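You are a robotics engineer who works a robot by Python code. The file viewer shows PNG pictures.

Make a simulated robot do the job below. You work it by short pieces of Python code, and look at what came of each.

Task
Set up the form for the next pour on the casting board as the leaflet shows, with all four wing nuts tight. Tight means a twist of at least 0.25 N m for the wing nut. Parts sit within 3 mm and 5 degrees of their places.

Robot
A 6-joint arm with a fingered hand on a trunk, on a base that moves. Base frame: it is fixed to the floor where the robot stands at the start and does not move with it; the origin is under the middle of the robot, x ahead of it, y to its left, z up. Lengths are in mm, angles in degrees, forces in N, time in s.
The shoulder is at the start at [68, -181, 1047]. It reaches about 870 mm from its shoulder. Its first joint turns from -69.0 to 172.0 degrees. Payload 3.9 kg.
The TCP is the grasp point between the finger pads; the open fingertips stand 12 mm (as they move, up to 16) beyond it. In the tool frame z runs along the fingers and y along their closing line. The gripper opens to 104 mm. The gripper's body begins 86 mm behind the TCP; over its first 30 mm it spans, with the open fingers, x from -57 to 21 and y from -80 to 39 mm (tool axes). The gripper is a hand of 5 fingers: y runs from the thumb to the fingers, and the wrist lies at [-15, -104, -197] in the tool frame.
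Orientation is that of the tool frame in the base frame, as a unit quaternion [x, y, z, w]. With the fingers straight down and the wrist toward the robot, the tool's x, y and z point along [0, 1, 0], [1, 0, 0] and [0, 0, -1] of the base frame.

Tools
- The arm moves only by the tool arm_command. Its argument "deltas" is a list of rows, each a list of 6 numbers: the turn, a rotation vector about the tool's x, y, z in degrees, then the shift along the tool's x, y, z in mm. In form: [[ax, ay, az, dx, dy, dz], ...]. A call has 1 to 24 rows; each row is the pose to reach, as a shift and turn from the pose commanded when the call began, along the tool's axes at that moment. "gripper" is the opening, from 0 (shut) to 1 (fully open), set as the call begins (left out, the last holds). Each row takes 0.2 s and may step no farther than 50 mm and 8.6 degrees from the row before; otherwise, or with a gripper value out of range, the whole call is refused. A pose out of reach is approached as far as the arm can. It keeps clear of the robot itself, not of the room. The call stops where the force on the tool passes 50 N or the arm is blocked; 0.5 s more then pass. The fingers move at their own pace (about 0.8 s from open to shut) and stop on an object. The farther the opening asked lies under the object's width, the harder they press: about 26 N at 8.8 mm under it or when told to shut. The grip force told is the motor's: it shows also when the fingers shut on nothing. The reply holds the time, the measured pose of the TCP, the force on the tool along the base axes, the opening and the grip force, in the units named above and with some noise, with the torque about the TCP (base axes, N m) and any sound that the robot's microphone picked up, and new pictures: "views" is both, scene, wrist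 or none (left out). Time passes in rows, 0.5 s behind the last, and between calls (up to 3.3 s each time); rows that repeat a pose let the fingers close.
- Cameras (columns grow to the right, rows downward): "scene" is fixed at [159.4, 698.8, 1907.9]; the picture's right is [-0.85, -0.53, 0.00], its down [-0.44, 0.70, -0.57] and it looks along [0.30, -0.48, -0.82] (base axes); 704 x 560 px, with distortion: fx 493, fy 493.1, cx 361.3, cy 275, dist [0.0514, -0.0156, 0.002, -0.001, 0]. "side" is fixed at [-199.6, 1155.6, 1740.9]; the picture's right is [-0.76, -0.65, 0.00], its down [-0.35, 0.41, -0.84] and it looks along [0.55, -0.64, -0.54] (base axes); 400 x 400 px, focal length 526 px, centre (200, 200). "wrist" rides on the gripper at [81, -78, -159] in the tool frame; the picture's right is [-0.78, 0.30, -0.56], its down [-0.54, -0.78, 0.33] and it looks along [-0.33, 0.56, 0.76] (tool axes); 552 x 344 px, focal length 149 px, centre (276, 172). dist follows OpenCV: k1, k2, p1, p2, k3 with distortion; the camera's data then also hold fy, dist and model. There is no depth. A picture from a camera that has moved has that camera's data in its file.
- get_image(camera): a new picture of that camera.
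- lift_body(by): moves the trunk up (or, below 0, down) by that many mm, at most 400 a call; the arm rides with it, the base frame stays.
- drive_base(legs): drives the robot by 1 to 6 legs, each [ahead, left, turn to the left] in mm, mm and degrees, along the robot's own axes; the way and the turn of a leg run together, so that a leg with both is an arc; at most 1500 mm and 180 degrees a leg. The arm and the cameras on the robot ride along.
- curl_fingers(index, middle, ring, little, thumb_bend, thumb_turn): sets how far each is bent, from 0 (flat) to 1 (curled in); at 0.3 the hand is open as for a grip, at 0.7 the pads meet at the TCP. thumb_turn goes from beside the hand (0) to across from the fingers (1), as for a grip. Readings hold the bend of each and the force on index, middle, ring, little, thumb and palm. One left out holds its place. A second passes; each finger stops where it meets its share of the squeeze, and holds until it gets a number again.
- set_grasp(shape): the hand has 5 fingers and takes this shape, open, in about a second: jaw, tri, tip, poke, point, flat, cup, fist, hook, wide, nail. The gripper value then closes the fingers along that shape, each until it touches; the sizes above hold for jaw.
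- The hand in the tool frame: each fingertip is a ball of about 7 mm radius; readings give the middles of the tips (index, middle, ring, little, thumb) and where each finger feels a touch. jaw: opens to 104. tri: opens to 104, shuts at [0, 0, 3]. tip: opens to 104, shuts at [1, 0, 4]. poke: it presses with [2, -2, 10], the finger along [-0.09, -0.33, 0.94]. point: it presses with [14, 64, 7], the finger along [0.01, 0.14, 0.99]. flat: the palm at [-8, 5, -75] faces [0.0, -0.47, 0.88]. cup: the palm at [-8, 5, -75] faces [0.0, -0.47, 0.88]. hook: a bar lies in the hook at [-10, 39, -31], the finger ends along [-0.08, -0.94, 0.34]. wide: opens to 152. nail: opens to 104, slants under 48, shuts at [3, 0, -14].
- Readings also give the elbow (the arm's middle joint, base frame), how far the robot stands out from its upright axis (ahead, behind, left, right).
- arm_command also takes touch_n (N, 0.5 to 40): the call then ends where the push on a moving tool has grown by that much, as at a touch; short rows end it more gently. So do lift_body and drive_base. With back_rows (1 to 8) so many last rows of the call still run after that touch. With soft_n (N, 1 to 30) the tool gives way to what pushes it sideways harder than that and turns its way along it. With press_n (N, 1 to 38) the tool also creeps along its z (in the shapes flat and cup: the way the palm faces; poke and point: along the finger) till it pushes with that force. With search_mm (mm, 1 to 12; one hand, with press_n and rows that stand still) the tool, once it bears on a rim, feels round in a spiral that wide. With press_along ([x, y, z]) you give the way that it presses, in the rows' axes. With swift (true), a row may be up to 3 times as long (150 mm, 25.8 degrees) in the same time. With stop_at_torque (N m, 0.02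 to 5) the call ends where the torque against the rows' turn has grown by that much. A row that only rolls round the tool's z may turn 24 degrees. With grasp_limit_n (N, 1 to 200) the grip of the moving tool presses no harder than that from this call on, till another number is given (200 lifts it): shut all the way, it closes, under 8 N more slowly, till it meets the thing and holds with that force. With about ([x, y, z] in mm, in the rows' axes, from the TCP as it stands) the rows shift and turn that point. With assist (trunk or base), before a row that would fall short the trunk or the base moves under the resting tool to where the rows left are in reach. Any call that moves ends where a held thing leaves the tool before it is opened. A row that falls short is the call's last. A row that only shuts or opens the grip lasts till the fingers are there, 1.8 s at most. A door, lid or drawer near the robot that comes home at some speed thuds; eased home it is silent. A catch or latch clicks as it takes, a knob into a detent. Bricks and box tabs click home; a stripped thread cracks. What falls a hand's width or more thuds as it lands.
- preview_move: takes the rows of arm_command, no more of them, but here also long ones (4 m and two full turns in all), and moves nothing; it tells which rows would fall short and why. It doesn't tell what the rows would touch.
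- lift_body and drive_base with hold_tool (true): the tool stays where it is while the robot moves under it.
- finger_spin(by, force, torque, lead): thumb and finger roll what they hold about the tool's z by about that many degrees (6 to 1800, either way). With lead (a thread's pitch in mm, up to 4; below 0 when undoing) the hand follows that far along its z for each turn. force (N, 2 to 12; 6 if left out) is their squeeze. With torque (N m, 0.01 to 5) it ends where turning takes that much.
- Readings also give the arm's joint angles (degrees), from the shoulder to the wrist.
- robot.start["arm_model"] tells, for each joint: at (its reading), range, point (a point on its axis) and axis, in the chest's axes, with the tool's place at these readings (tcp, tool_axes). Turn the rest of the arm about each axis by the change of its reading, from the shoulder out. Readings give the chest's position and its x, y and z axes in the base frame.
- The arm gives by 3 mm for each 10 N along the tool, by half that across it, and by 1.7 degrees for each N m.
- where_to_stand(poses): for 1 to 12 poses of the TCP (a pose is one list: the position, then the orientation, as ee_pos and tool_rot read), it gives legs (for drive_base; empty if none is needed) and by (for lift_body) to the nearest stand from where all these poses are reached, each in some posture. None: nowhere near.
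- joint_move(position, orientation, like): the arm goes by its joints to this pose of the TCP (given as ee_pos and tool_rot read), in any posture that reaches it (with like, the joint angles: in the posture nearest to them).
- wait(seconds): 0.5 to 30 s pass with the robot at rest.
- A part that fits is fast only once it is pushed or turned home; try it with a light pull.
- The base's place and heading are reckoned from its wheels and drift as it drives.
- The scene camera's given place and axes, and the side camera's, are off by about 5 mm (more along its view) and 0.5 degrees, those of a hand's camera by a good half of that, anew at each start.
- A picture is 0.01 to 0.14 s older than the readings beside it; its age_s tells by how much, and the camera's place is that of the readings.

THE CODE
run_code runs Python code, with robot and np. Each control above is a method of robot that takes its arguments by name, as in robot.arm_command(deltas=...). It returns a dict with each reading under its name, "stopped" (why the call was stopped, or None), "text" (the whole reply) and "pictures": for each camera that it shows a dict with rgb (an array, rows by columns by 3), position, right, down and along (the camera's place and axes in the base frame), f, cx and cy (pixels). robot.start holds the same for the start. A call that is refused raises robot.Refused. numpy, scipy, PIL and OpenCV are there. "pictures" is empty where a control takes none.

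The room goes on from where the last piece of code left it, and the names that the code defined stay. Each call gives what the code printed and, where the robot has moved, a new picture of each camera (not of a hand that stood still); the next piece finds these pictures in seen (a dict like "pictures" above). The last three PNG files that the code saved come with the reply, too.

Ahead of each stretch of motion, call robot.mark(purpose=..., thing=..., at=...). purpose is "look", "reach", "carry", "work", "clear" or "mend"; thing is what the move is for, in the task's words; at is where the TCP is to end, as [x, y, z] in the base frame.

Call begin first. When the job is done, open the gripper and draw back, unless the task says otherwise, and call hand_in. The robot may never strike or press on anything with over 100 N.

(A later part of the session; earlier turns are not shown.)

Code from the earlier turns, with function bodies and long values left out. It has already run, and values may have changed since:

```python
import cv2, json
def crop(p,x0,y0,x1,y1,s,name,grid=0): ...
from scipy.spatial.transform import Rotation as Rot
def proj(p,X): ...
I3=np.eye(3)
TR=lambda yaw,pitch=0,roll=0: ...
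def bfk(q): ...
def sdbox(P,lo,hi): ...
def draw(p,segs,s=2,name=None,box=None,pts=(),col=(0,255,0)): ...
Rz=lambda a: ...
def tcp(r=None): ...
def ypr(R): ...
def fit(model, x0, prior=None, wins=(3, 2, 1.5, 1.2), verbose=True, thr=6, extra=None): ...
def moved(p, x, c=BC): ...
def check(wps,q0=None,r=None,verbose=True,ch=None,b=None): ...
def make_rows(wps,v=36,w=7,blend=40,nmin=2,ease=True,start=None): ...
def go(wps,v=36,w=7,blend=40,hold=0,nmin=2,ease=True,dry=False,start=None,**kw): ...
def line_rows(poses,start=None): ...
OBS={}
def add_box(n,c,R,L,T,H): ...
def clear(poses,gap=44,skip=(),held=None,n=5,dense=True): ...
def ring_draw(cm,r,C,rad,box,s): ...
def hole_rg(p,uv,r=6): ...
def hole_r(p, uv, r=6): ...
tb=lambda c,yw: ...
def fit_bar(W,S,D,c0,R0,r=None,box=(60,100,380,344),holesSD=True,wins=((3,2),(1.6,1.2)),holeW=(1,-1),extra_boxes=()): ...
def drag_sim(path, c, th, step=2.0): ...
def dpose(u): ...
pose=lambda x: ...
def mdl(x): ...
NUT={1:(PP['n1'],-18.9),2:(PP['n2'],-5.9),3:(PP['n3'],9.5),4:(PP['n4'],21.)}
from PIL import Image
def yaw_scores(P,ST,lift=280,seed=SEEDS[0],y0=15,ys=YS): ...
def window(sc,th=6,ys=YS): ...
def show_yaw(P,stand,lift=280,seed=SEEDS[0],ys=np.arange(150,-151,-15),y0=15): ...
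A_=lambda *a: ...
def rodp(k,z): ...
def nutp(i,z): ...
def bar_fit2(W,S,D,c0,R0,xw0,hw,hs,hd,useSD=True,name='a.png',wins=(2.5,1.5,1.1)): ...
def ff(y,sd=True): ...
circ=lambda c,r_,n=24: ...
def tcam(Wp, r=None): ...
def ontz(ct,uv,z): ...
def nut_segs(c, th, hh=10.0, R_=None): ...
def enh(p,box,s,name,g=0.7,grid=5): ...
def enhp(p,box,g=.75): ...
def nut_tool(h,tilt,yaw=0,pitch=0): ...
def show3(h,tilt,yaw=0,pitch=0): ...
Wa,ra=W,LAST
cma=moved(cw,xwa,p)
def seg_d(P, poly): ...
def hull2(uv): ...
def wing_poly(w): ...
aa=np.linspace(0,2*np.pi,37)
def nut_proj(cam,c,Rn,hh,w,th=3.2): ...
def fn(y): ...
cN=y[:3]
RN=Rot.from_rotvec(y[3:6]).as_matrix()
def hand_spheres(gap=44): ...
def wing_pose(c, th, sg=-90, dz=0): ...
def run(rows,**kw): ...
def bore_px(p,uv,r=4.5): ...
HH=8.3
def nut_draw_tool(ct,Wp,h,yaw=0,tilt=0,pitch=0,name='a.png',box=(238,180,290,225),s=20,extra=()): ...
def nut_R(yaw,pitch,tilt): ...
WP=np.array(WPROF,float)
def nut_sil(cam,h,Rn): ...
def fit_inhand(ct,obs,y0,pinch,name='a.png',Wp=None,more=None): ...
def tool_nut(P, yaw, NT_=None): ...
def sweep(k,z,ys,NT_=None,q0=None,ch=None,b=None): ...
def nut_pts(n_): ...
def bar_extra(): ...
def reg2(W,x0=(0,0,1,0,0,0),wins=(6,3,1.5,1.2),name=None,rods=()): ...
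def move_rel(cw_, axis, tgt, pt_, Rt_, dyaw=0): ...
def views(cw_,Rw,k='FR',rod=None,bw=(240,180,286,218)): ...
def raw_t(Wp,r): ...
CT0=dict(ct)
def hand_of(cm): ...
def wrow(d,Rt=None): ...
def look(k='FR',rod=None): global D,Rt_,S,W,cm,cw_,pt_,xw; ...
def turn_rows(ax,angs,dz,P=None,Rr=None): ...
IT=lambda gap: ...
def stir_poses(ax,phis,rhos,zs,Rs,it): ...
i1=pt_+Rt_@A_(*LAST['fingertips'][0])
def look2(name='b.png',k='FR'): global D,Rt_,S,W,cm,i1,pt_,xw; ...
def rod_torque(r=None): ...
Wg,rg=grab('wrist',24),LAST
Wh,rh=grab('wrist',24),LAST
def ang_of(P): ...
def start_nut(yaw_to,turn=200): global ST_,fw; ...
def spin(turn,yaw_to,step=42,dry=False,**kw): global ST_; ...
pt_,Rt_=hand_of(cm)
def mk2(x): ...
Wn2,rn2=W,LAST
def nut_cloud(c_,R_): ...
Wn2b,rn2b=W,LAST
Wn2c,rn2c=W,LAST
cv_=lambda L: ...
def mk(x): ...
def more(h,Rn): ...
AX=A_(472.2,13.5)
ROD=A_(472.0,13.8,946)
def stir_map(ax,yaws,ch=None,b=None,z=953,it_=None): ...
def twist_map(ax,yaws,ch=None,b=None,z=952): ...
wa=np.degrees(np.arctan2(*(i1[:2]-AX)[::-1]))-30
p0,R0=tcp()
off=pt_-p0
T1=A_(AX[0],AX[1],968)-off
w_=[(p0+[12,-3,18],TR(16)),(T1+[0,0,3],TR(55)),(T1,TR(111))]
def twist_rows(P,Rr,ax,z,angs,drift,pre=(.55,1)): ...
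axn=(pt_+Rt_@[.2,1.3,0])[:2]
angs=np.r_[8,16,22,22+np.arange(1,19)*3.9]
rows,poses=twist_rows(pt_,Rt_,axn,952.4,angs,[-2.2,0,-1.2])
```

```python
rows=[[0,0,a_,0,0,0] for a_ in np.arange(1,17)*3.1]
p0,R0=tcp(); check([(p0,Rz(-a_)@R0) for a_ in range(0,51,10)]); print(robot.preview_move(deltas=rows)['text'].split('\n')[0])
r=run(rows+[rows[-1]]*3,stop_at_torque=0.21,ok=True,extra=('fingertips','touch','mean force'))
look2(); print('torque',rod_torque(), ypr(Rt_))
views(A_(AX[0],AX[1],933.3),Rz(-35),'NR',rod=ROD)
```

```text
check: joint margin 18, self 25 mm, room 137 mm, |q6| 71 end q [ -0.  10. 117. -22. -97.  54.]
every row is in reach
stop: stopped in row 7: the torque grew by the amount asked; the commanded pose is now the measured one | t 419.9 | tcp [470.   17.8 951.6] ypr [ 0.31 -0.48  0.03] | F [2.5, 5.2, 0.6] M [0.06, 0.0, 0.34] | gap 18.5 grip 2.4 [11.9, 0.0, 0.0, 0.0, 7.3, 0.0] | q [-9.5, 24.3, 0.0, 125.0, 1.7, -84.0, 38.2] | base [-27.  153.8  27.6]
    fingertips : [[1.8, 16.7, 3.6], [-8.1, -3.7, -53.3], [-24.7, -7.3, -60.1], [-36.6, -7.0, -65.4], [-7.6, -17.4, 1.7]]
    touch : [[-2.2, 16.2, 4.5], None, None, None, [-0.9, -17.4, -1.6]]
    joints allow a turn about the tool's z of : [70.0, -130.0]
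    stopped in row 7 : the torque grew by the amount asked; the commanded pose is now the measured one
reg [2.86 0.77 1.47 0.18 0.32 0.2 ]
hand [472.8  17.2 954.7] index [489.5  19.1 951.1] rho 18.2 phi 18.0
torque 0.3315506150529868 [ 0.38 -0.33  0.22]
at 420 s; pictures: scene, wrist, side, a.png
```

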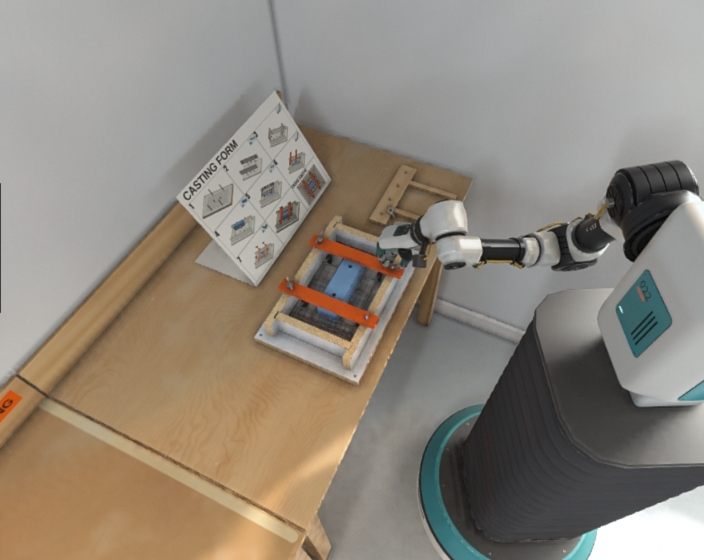

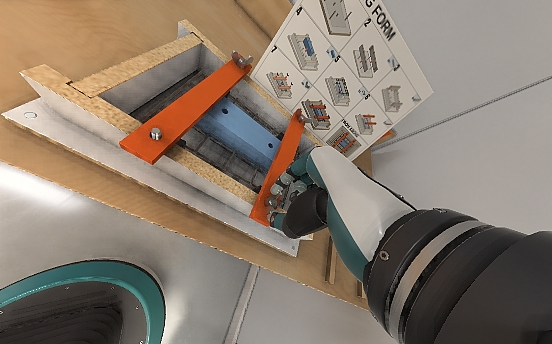

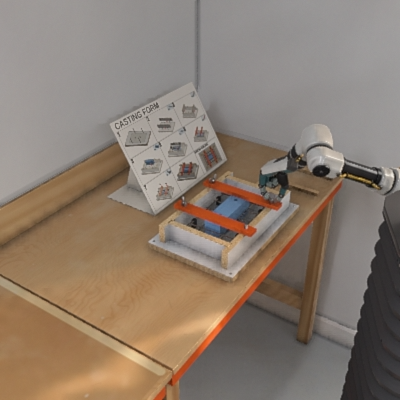

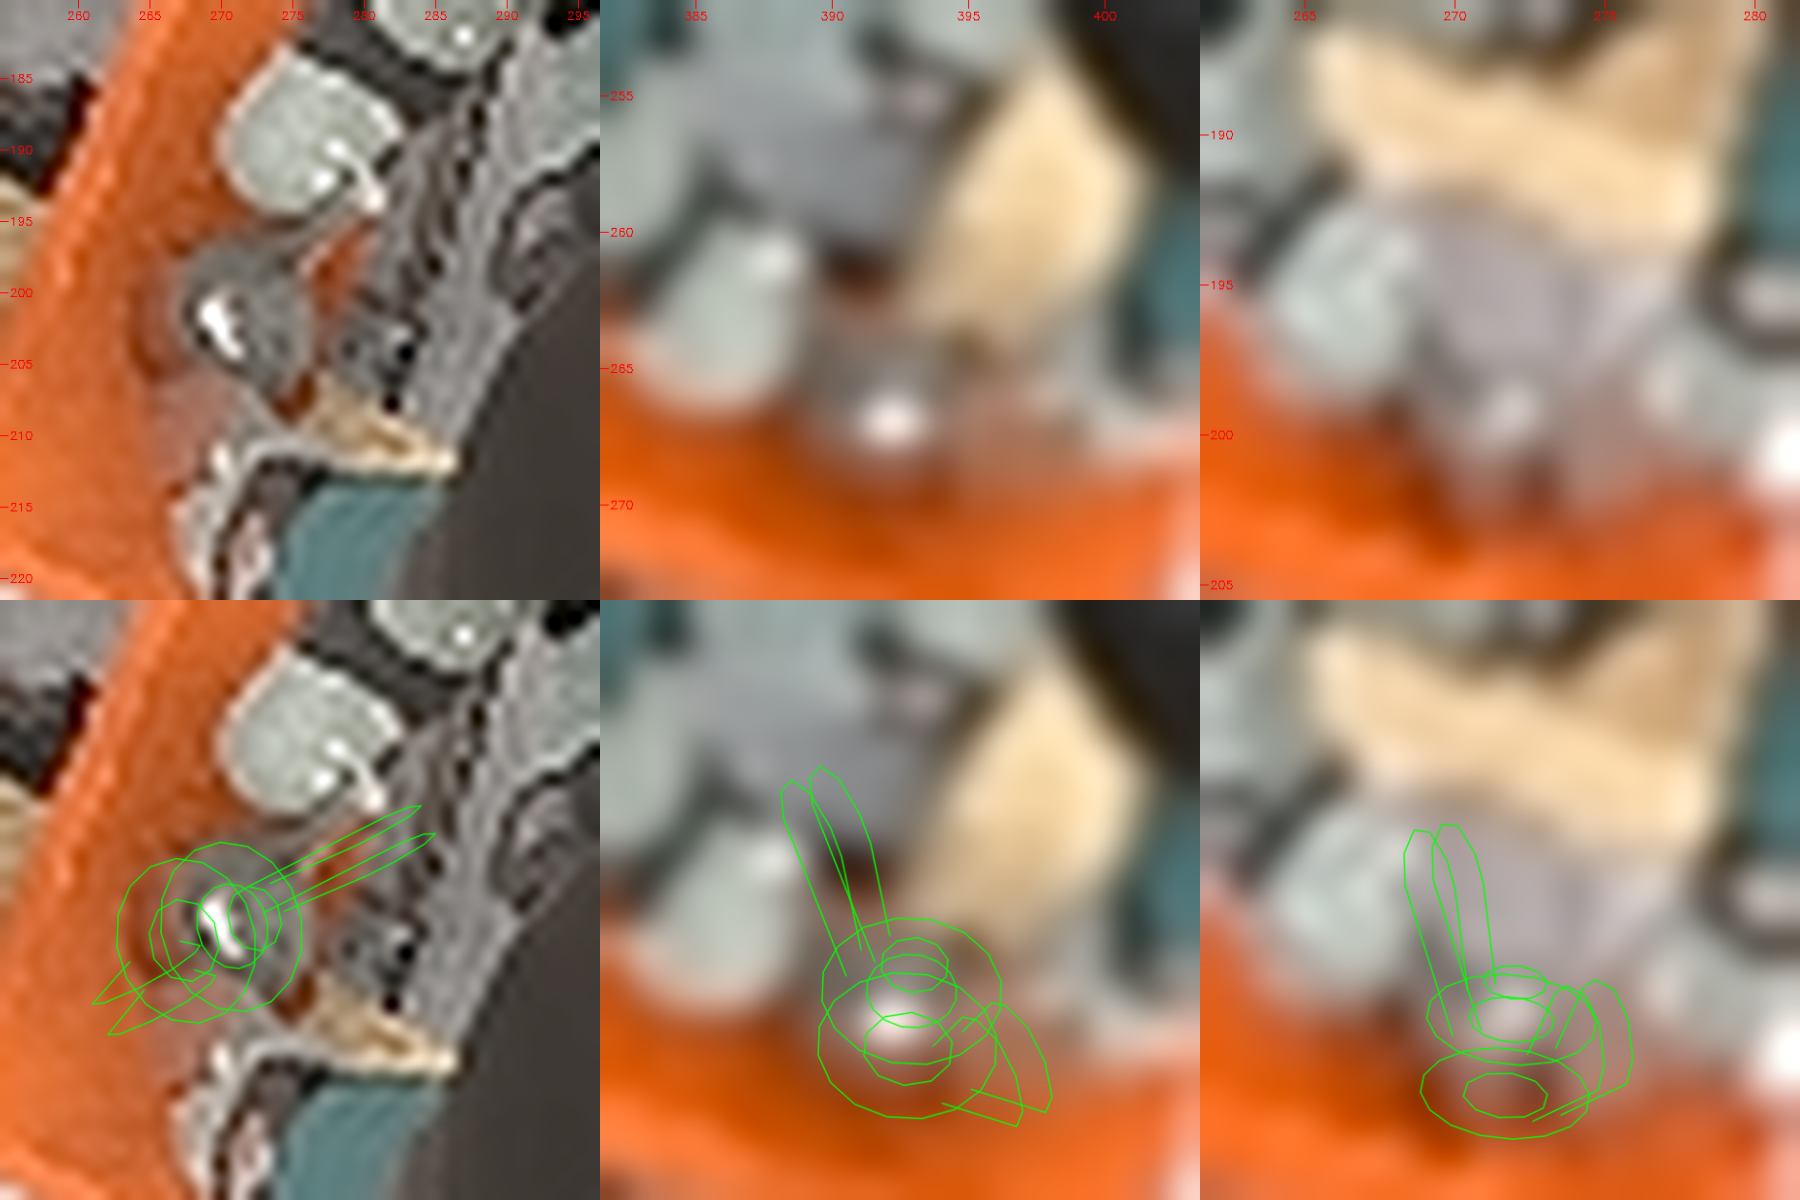

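```python
r=run([[0,0,a_,0,0,0] for a_ in (2.5,5,7,7,7)],extra=('fingertips','touch','mean force'))
print('torque',rod_torque())
```

```text
stop: None | t 421.4 | tcp [470.   17.5 951. ] ypr [-6.34 -0.41 -0.08] | F [0.6, 5.1, 0.0] M [0.07, 0.0, 0.41] | gap 21.2 grip 2.2 [14.0, 0.0, 0.2, 0.1, 8.7, 0.0] | q [-7.6, 20.1, 0.0, 123.8, -4.1, -86.9, 40.8] | base [-27.  153.8  27.6]
    mean force : [1.44, 4.95, -0.19]
    fingertips : [[1.7, 15.7, 4.7], [-8.1, -3.7, -53.3], [-25.0, -5.8, -60.4], [-35.9, -6.9, -66.4], [-8.2, -17.8, 2.3]]
    touch : [[-1.8, 16.4, 4.0], None, None, None, [-3.0, -18.6, -1.2]]
    joints allow a turn about the tool's z of : [60.0, -140.0]
torque 0.4055053735670406
at 421 s; pictures: scene, wrist, side
```

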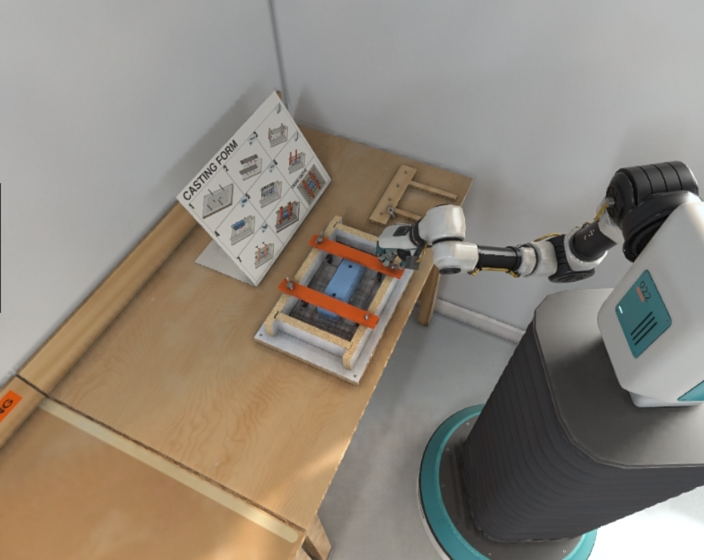

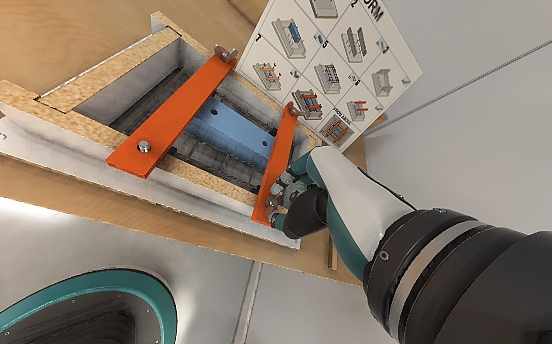

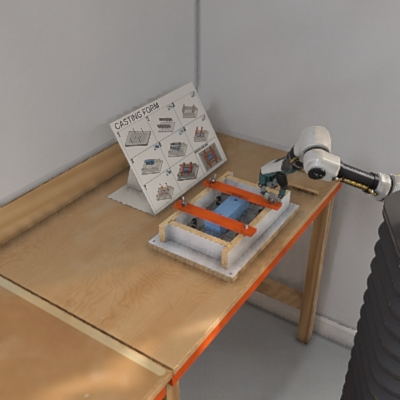

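```python
add_box('nutNR',rodp('NR',955),I3,42,42,22)
for n,r_ in (('a',ra),('g',rg),('h',rh),('n2',rn2),('n2b',rn2b),('n2c',rn2c)): print(n,r_['t'],tcp(r_)[0].round(1),ypr(tcp(r_)[1]).round(1))
print(NUT, OBS['plank'])
```

```text
a 261.7 [ 563.2 -186.   887.6] [71.2 -0.1 -0.2]
g 322.6 [ 576.6 -317.7  902.5] [-80.2   0.3   0.2]
h 323.7 [ 573.7 -318.   880.8] [-80.2   0.3   0.2]
n2 369.7 [ 572.6 -254.8  904.2] [-95.8   0.    0.1]
n2b 371.0 [ 574.4 -253.8  879.5] [-95.8   0.    0. ]
n2c 374.1 [ 572.4 -255.   898.9] [-95.8   0.    0. ]
{1: (array([ 592.26, -195.47,  867.82]), -18.9), 2: (array([ 592.61, -255.27,  867.79]), -5.9), 3: (array([ 593.08, -315.28,  867.79]), 9.5), 4: (array([ 593.26, -375.54,  867.8 ]), 21.0)} (array([ 590., -285.,  856.]), array([[1., 0., 0.],
       [0., 1., 0.],
       [0., 0., 1.]]), [23.5, 120.0, 6.0])
at 421 s; pictures: none, as the robot has not moved
```

```python
PV={'a':(Wa,ra),'g':(Wg,rg),'h':(Wh,rh),'n2':(Wn2,rn2),'n2b':(Wn2b,rn2b),'n2c':(Wn2c,rn2c)}
def hcam(Wp,p,R):
    c_=dict(CT0); c_.update(position=p+R@CT0['position'],right=R@CT0['right'],down=R@CT0['down'],along=R@CT0['along'],rgb=Wp['rgb'],f32=Wp['f32']); return c_
def plank_segs(u0=566.3,u1=613.3,v0=-165,v1=-405,z=862):
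    k=-.0055
    P=lambda u,v:A_(u+k*(v+195),v,z)
    return [(P(u0,v0),P(u0,v1)),(P(u1,v0),P(u1,v1)),(P(u0,v0),P(u1,v0)),(P(u0,v1),P(u1,v1))]
ims=[]
CV={}
for n,(Wp,r_) in PV.items():
    p,R=tcp(r_); c_=hcam(Wp,p,R) if n!='a' else dict(cma); c_['f32']=Wp['f32']; CV[n]=c_
    u=proj(c_,A_(580,-240,866))[0].round().astype(int); b=(max(u[0]-80,0),max(u[1]-80,0),u[0]+80,u[1]+80)
    sg=plank_segs()+sum([circ(nutp(i,867.8),2.5,10) for i in (1,2,3,4)],[])+nut_segs(cN,0,HH,RN)
    ims.append(cv2.resize(draw(enhp(c_,b),sg,4,None,box=b),(640,640)))
Image.fromarray(np.vstack([np.hstack(ims[:3]),np.hstack(ims[3:])])).save('a.png')
```

```text
at 421 s; pictures: a.png
```

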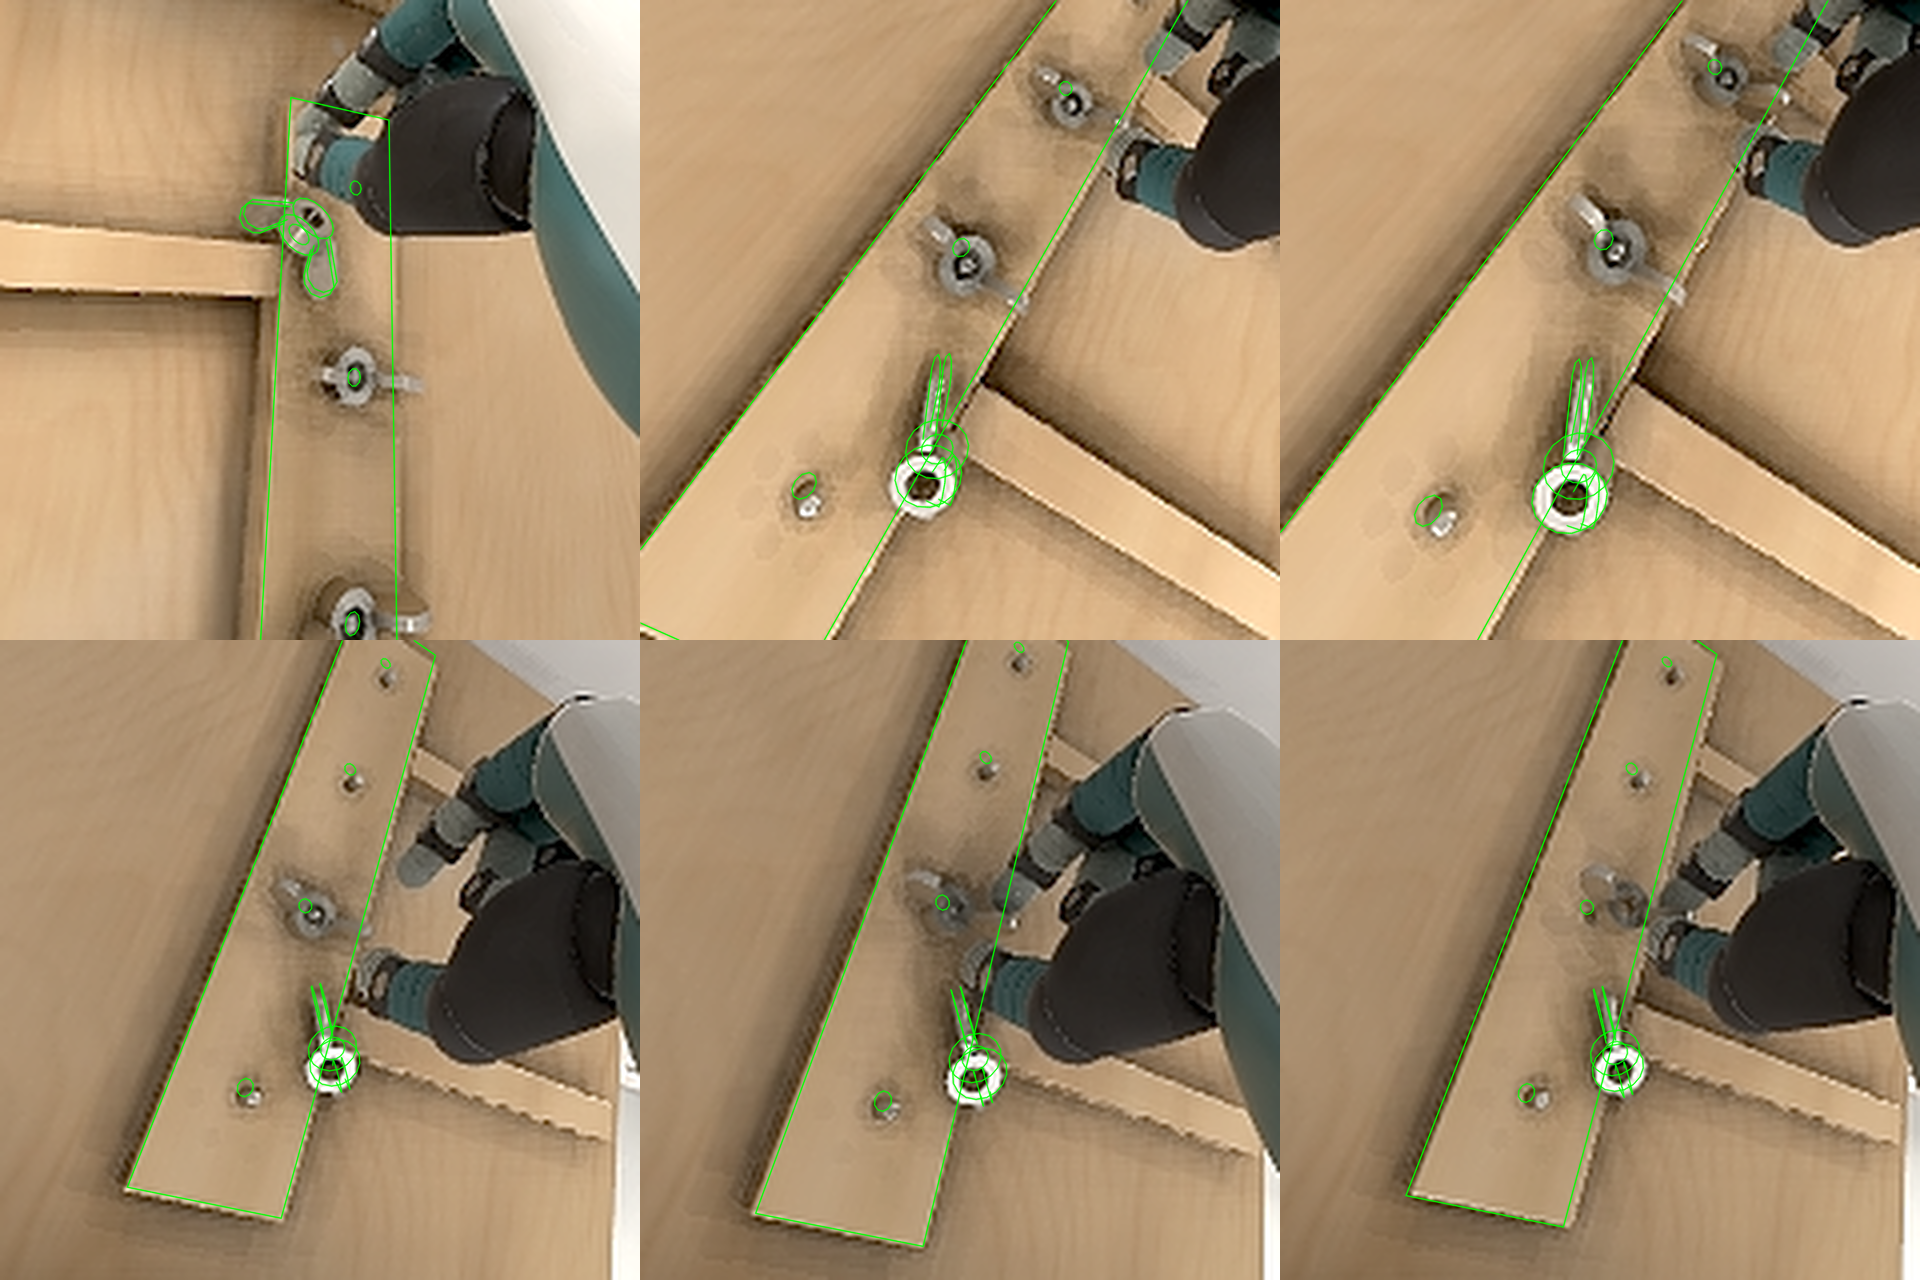

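```python
ims=[];BX={}
for n in ('a','g','h','n2b'):
    c_=CV[n]; u=proj(c_,cN+RN@[0,0,8])[0].round().astype(int); hw=24; b=(u[0]-hw,u[1]-hw,u[0]+hw,u[1]+hw); BX[n]=b
    ims.append(crop(enhp(c_,b,1.0),*b,18,None,5))
Image.fromarray(np.vstack([np.hstack(ims[:2]),np.hstack(ims[2:])])).save('a.png'); print(BX)
```

```text
{'a': (np.int64(244), np.int64(200), np.int64(292), np.int64(248)), 'g': (np.int64(196), np.int64(264), np.int64(244), np.int64(312)), 'h': (np.int64(199), np.int64(269), np.int64(247), np.int64(317)), 'n2b': (np.int64(242), np.int64(209), np.int64(290), np.int64(257))}
at 421 s; pictures: a.png
```

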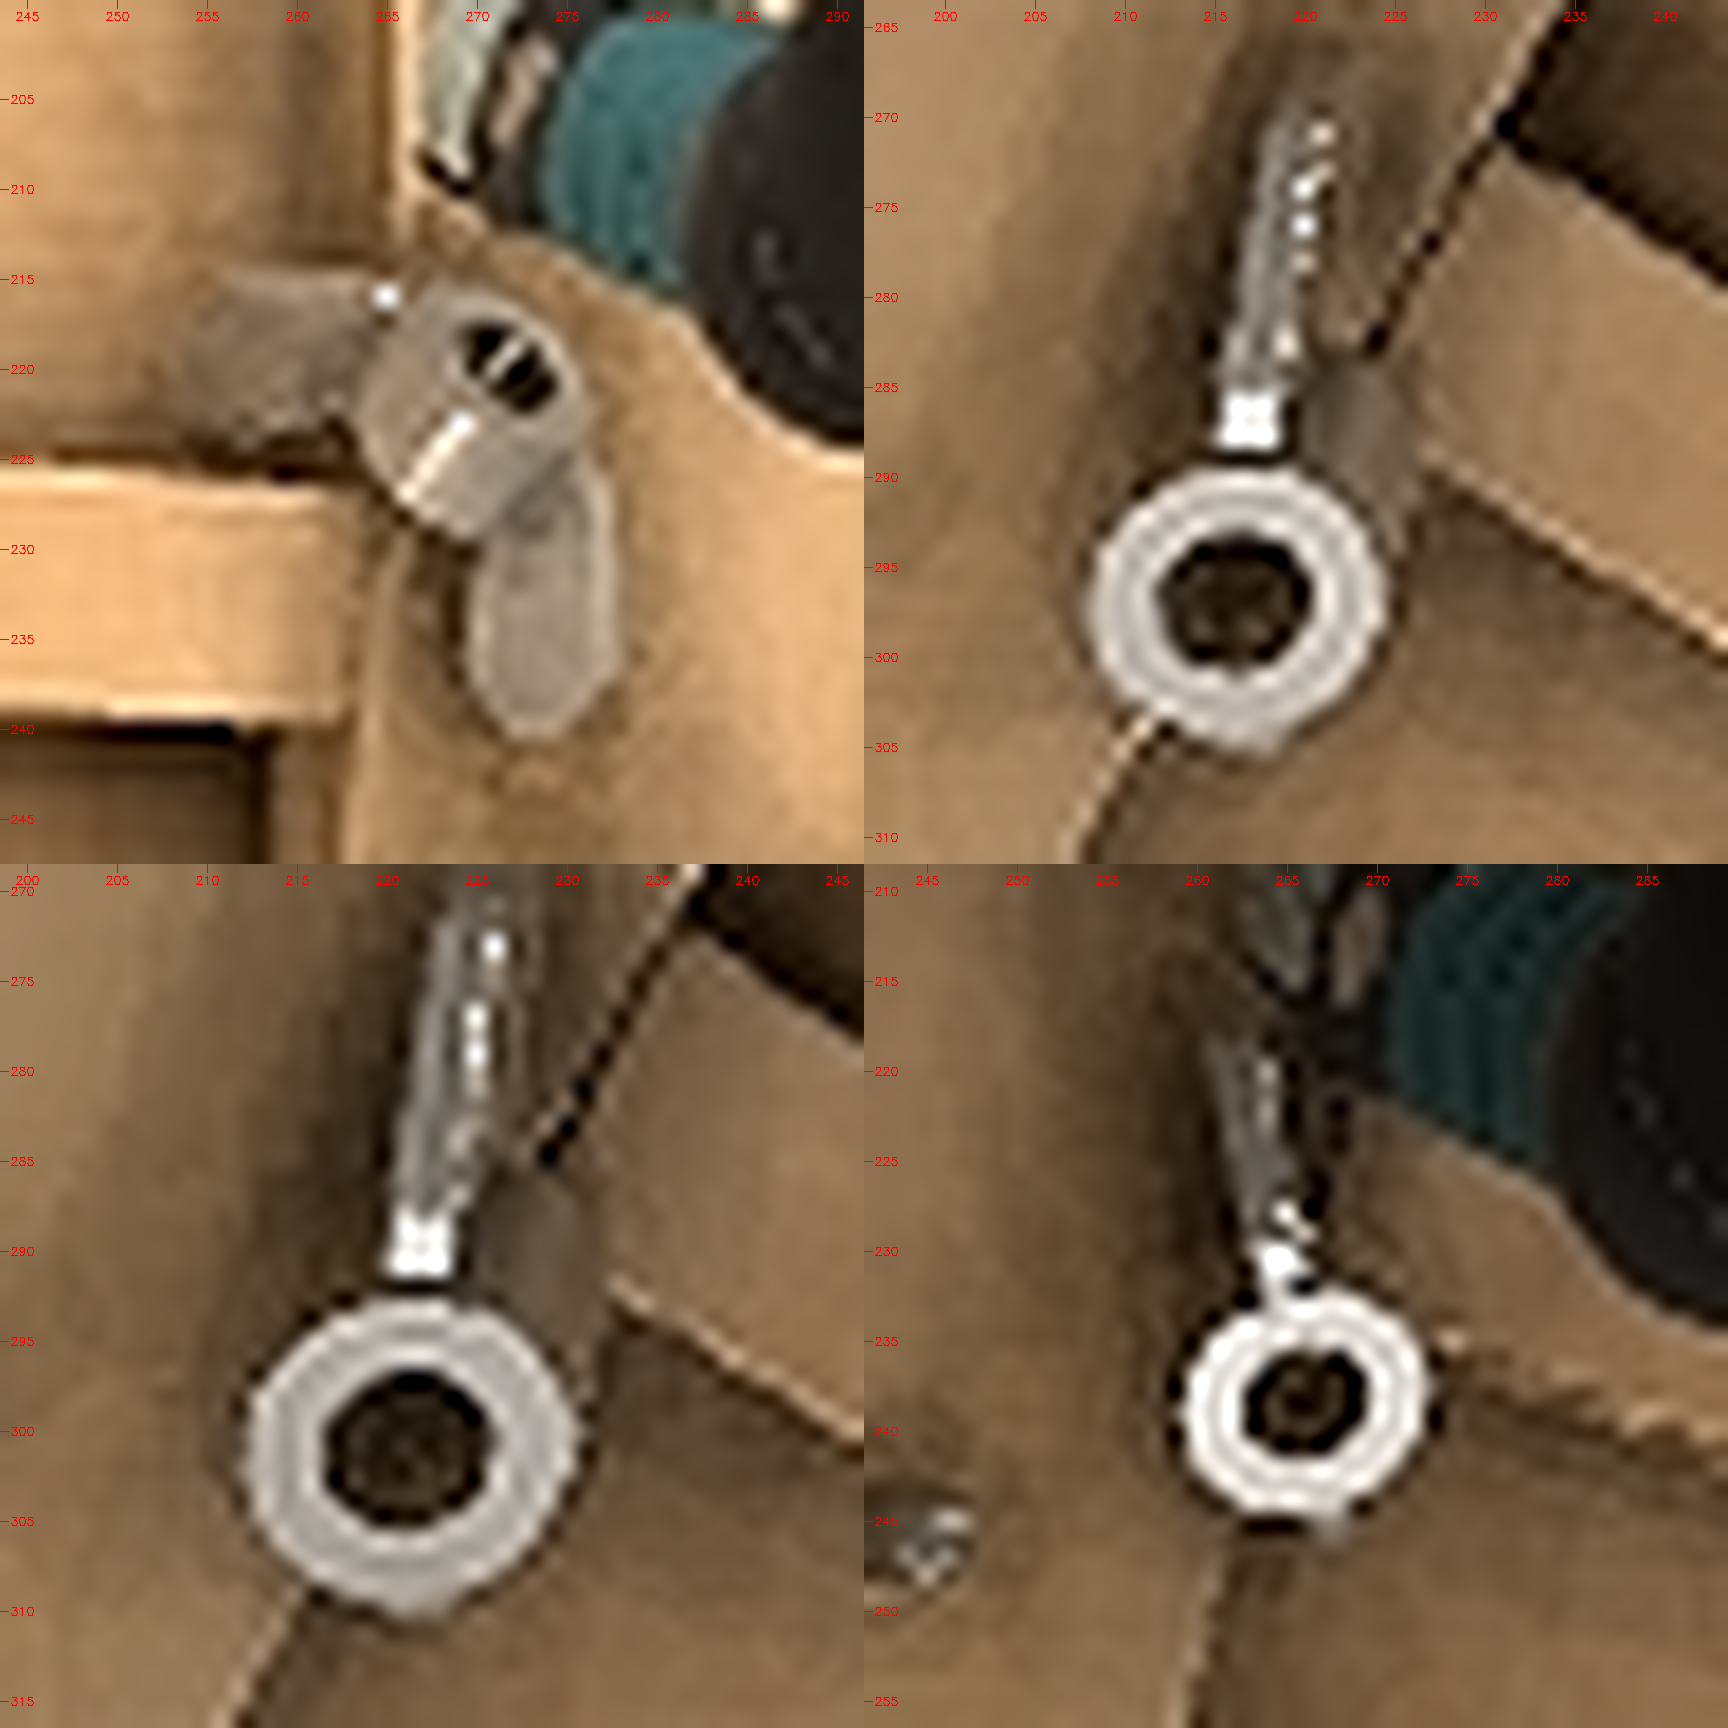

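```python
ims=[];BP={}
for n,i,z in (('a',2,870.3),('a',3,870.3),('g',1,866),('g',2,870.3),('g',3,870.3),('h',1,866),('h',2,870.3),('h',3,870.3),('n2b',1,866),('n2b',3,866),('n2',1,866),('n2',3,866)):
    c_=CV[n]; u=(proj(c_,nutp(i,z))[0]+([0,0] if n=='a' else [1.5,3])).round().astype(int); hw=10; b=(u[0]-hw,u[1]-hw,u[0]+hw,u[1]+hw); BP[(n,i)]=b
    im=crop(enhp(c_,b,1.0),*b,22,None,5); cv2.putText(im,n+str(i),(200,430),0,.8,(0,255,0),2); ims.append(im)
Image.fromarray(np.vstack([np.hstack(ims[k:k+4]) for k in (0,4,8)])).save('a.png'); print({k:tuple(int(x) for x in v[:2]) for k,v in BP.items()})
```

```text
{('a', 2): (273, 250), ('a', 3): (273, 312), ('g', 1): (178, 289), ('g', 2): (218, 230), ('g', 3): (244, 190), ('h', 1): (177, 296), ('h', 2): (222, 229), ('h', 3): (250, 186), ('n2b', 1): (234, 237), ('n2b', 3): (260, 151), ('n2', 1): (225, 236), ('n2', 3): (251, 157)}
at 421 s; pictures: a.png
```

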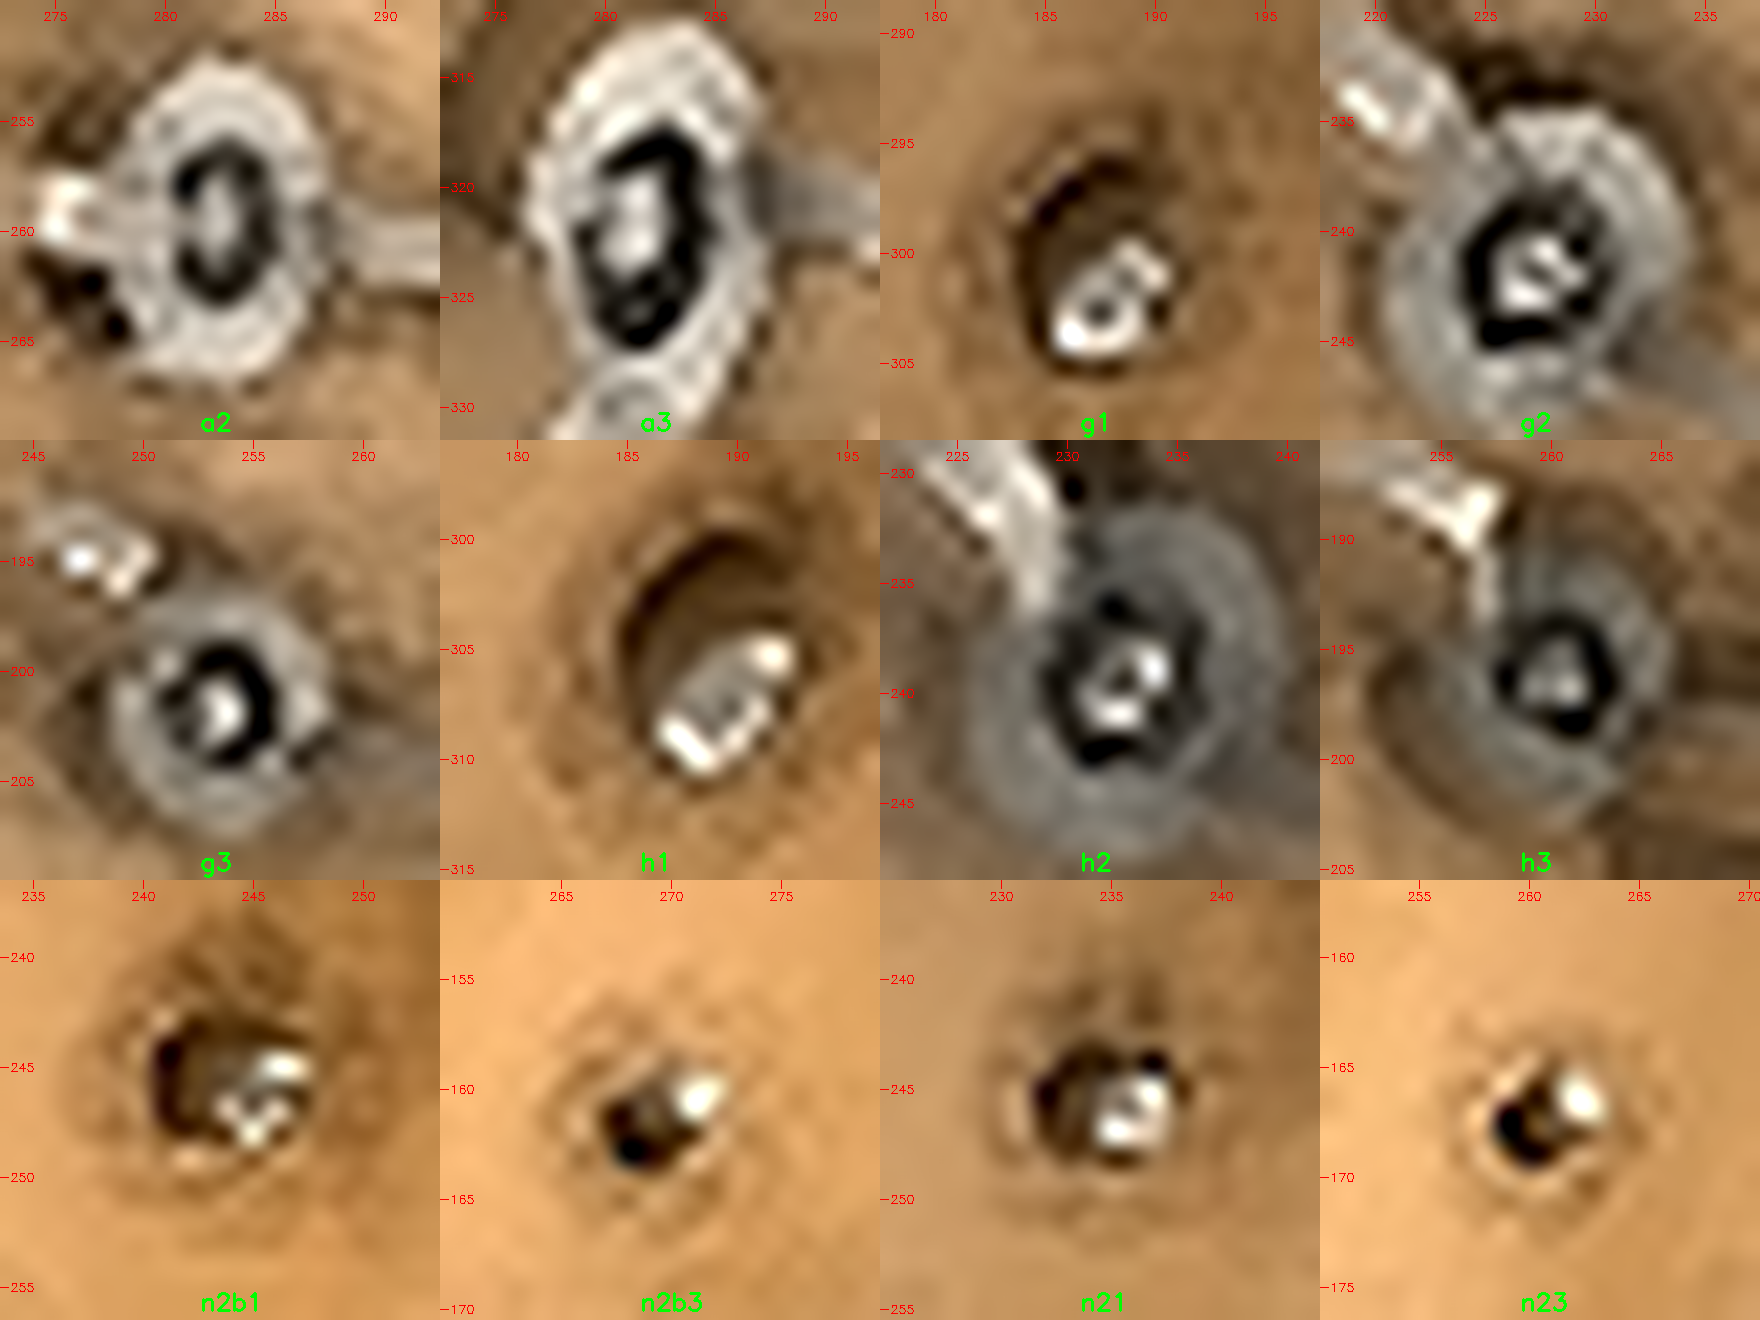

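```python
def pxs(o,off,L,s=18): return np.array([(o[0]+(x-off[0])/s-.5,o[1]+(y-off[1])/s-.5) for x,y in L])
OB={'a':dict(bore=pxs((244,200),(0,0),[(462,345),(490,318),(535,345),(557,390),(525,413),(480,385)]),
             hub=pxs((244,200),(0,0),[(440,285),(500,298),(550,335),(585,390),(360,410),(365,460),(400,505),(440,535)]),
             A=pxs((244,200),(0,0),[(607,490),(620,580),(622,660),(590,705),(540,742),(500,730),(470,680),(468,610)]),
             B=pxs((244,200),(0,0),[(350,265),(280,268),(215,280),(175,340),(165,390),(200,430),(270,440)])),
    'g':dict(bot=pxs((196,264),(864,0),[(1087,605),(1245,462),(1387,590),(1160,712),(1350,670),(1130,510),(1330,490)]),
             bore=pxs((196,264),(864,0),[(1155,605),(1313,592),(1242,530),(1232,675)]),
             A=pxs((196,264),(864,0),[(1240,300),(1265,150),(1310,280),(1340,130),(1310,85)]),
             hub=pxs((196,264),(864,0),[(1385,360),(1425,440),(1410,520)]),B=pxs((196,264),(864,0),[(1260,752)])),
    'h':dict(bot=pxs((199,269),(0,864),[(243,1460),(415,1298),(583,1430),(330,1590),(530,1545),(290,1350),(520,1335)]),
             bore=pxs((199,269),(0,864),[(320,1450),(498,1440),(412,1367),(403,1532)]),
             A=pxs((199,269),(0,864),[(410,1090),(435,930),(490,1090),(515,930)]),
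             hub=pxs((199,269),(0,864),[(565,1185),(610,1270),(600,1380)]),B=pxs((199,269),(0,864),[(420,1617)])),
    'n2b':dict(bot=pxs((242,209),(864,864),[(1180,1415),(1320,1288),(1433,1380),(1290,1520),(1390,1480),(1215,1335)]),
             A=pxs((242,209),(864,864),[(1208,1045),(1240,1200),(1283,1050),(1308,1200)]),B=pxs((242,209),(864,864),[(1330,1540)]))}
TIE={'a':[(2,0,(282.65,259.6),.3),(3,0,(281.6,322.3),.4)],
     'g':[(1,1,(188.05,302.05),.4),(2,0,(227.4,241.7),.3),(3,0,(253.4,201.6),.3)],
     'h':[(1,1,(189.6,307.4),.4),(2,0,(232.55,239.45),.3),(3,0,(260.2,196.3),.3)],
     'n2b':[(1,1,(245.5,246.4),.4),(3,1,(270.9,160.5),.7),(2,0,(261.2,196.3),.4)],
     'n2':[(1,1,(236.1,245.95),.4),(3,1,(262.1,166.5),.7),(2,0,(251.22,200.39),.3)]}
def sil(cam,c_,R_,hh=8.3):
    L=lambda X: proj(cam,c_+np.array(X)@R_.T); ring=lambda r_,z: np.c_[r_*np.cos(aa),r_*np.sin(aa),np.full(len(aa),z)]
    wg=lambda s_: hull2(L(np.vstack([np.c_[s_*WP[:,0],np.full(len(WP),y_),WP[:,1]] for y_ in(-1.6,1.6)])))
    return dict(bot=L(ring(8,0)),bore=L(ring(4,0)),top=L(ring(8,hh)),tbore=L(ring(4,hh)),A=wg(1),B=wg(-1),hub=hull2(L(np.vstack([ring(8,0),ring(8,hh)]))))
names=['a','g','h','n2b','n2']
def unpack(x):
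    cams={n:moved(CV[n],x[6*i:6*i+6],tcp(PV[n][1])[0]) for i,n in enumerate(names)}
    k=6*len(names); pl=x[k:k+4]; c_=cN+x[k+4:k+7]; R_=Rot.from_rotvec(np.radians(x[k+7:k+10])).as_matrix()@RN; return cams,pl,c_,R_,x[k+10]
def nutres(x):
    cams,pl,c_,R_,hh=unpack(x); r=[]
    for n,o in OB.items():
        m=sil(cams[n],c_,R_,8.3+hh); r+=[seg_d(v,m[k])/.45 for k,v in o.items()]
    r.append(x[:30]/np.tile([3,3,1.5,.3,.3,.6],5)); r.append([pl[0]/3,pl[1]/3,pl[2]/3,pl[3]/3,hh/1.0])
    return np.concatenate(r)
def mdl(x):
    cams,pl,c_,R_,hh=unpack(x); out=[]
    for n in names:
        sg=plank_segs(566.3+pl[0],613.3+pl[1],-165+pl[2])
        sg=[(sg[0][0],sg[0][0]+(sg[0][1]-sg[0][0])*.13),(sg[1][0],sg[1][0]+(sg[1][1]-sg[1][0])*.7),sg[2]] if n!='a' else [(sg[0][0]+(sg[0][1]-sg[0][0])*.33,sg[0][0]+(sg[0][1]-sg[0][0])*.65),(sg[1][0]+(sg[1][1]-sg[1][0])*.2,sg[1][0]+(sg[1][1]-sg[1][0])*.33)]
        out.append(dict(cam=cams[n],segs=sg,kind='edge',thr=4,sig=1.2,pts=[(nutp(i,868.8+pl[3] if t else 870.3),np.array(uv),s_) for i,t,uv,s_ in TIE[n]]))
    return out
xb=fit(mdl,np.zeros(41),wins=(3,2,1.5),extra=nutres)
cams,pl,cN2,RN2,hh=unpack(xb); print(cN2,RN2,hh,pl)
NC=nut_cloud(cN2,RN2)
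sdp=sdbox(NC-A_(589.8+pl[0]/2+pl[1]/2,-285,856),-A_(23.5+(pl[1]-pl[0])/2,120,6),A_(23.5+(pl[1]-pl[0])/2,120,6)); nw=(len(NC)-72)//2
print('wing A-plank',sdp[:nw].min(),'wing B-plank',sdp[nw:2*nw].min(),'hub-plank',sdp[2*nw:].min(),'lowest',NC[NC[:,2].argmin()])
ims=[draw(enhp(cams[n],BX[n],1.0),nut_segs(cN2,0,8.3+hh,RN2)+plank_segs(566.3+pl[0],613.3+pl[1],-165+pl[2]),18,None,box=BX[n]) for n in names[:4]]
Image.fromarray(np.vstack([np.hstack(ims[:2]),np.hstack(ims[2:])])).save('a.png')
```

```text
x [ 2.77 -0.62 -0.67 -0.04  0.06  0.    5.14 -2.84  2.93 -0.09  0.01  0.4   5.29 -0.84  1.94 -0.    0.01  0.43  3.75 -1.88  1.4   0.08  0.02  0.46  4.22 -2.2
  1.69  0.02  0.01  0.39  1.55  3.79 -0.91  0.54  2.97 -0.58 -1.1  -2.3   1.01 -1.69  0.82] sd [1.01 0.29 0.99 0.28 0.31 0.4  0.43 0.28 0.92 0.31 0.29 0.17 0.38 0.19 0.82 0.28 0.29 0.15 0.43 0.27 1.05 0.32 0.3  0.22 0.46 0.35 1.18 0.29 0.3  0.23 0.31
 0.22 0.31 0.77 0.34 0.19 0.57 1.09 1.76 0.76 0.37]
   edges [(0, 40, 0.13), (1, 11, -0.26)]
   pts [[-0.88, 0.05], [-0.32, 0.18]]
   edges [(0, 16, 0.01), (1, 90, 0.04), (2, 12, -0.11)]
   pts [[-0.1, 0.07], [-0.02, 0.11], [0.07, -0.19]]
   edges [(0, 13, -0.06), (1, 101, -0.0)]
   pts [[-0.2, 0.01], [0.16, 0.13], [-0.07, -0.22]]
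   edges [(0, 15, -0.15), (1, 67, -0.01), (2, 21, 0.1)]
   pts [[-0.09, -0.11], [0.13, -0.41], [-0.58, 0.01]]
   edges [(0, 14, -0.11), (1, 62, 0.01), (2, 19, -0.02)]
   pts [[-0.1, 0.09], [-0.04, -0.27], [-0.0, -0.07]]
[ 572.14 -209.33  875.03] [[ 0.68 -0.72 -0.16]
 [-0.64 -0.48 -0.6 ]
 [ 0.36  0.51 -0.78]] 0.824276771671267 [ 1.55  3.79 -0.91  0.54]
wing A-plank 1.1797272712453832 wing B-plank 1.7060001132720377 hub-plank 1.5734889318625846 lowest [ 559.57 -210.88  852.61]
at 421 s; pictures: a.png
```

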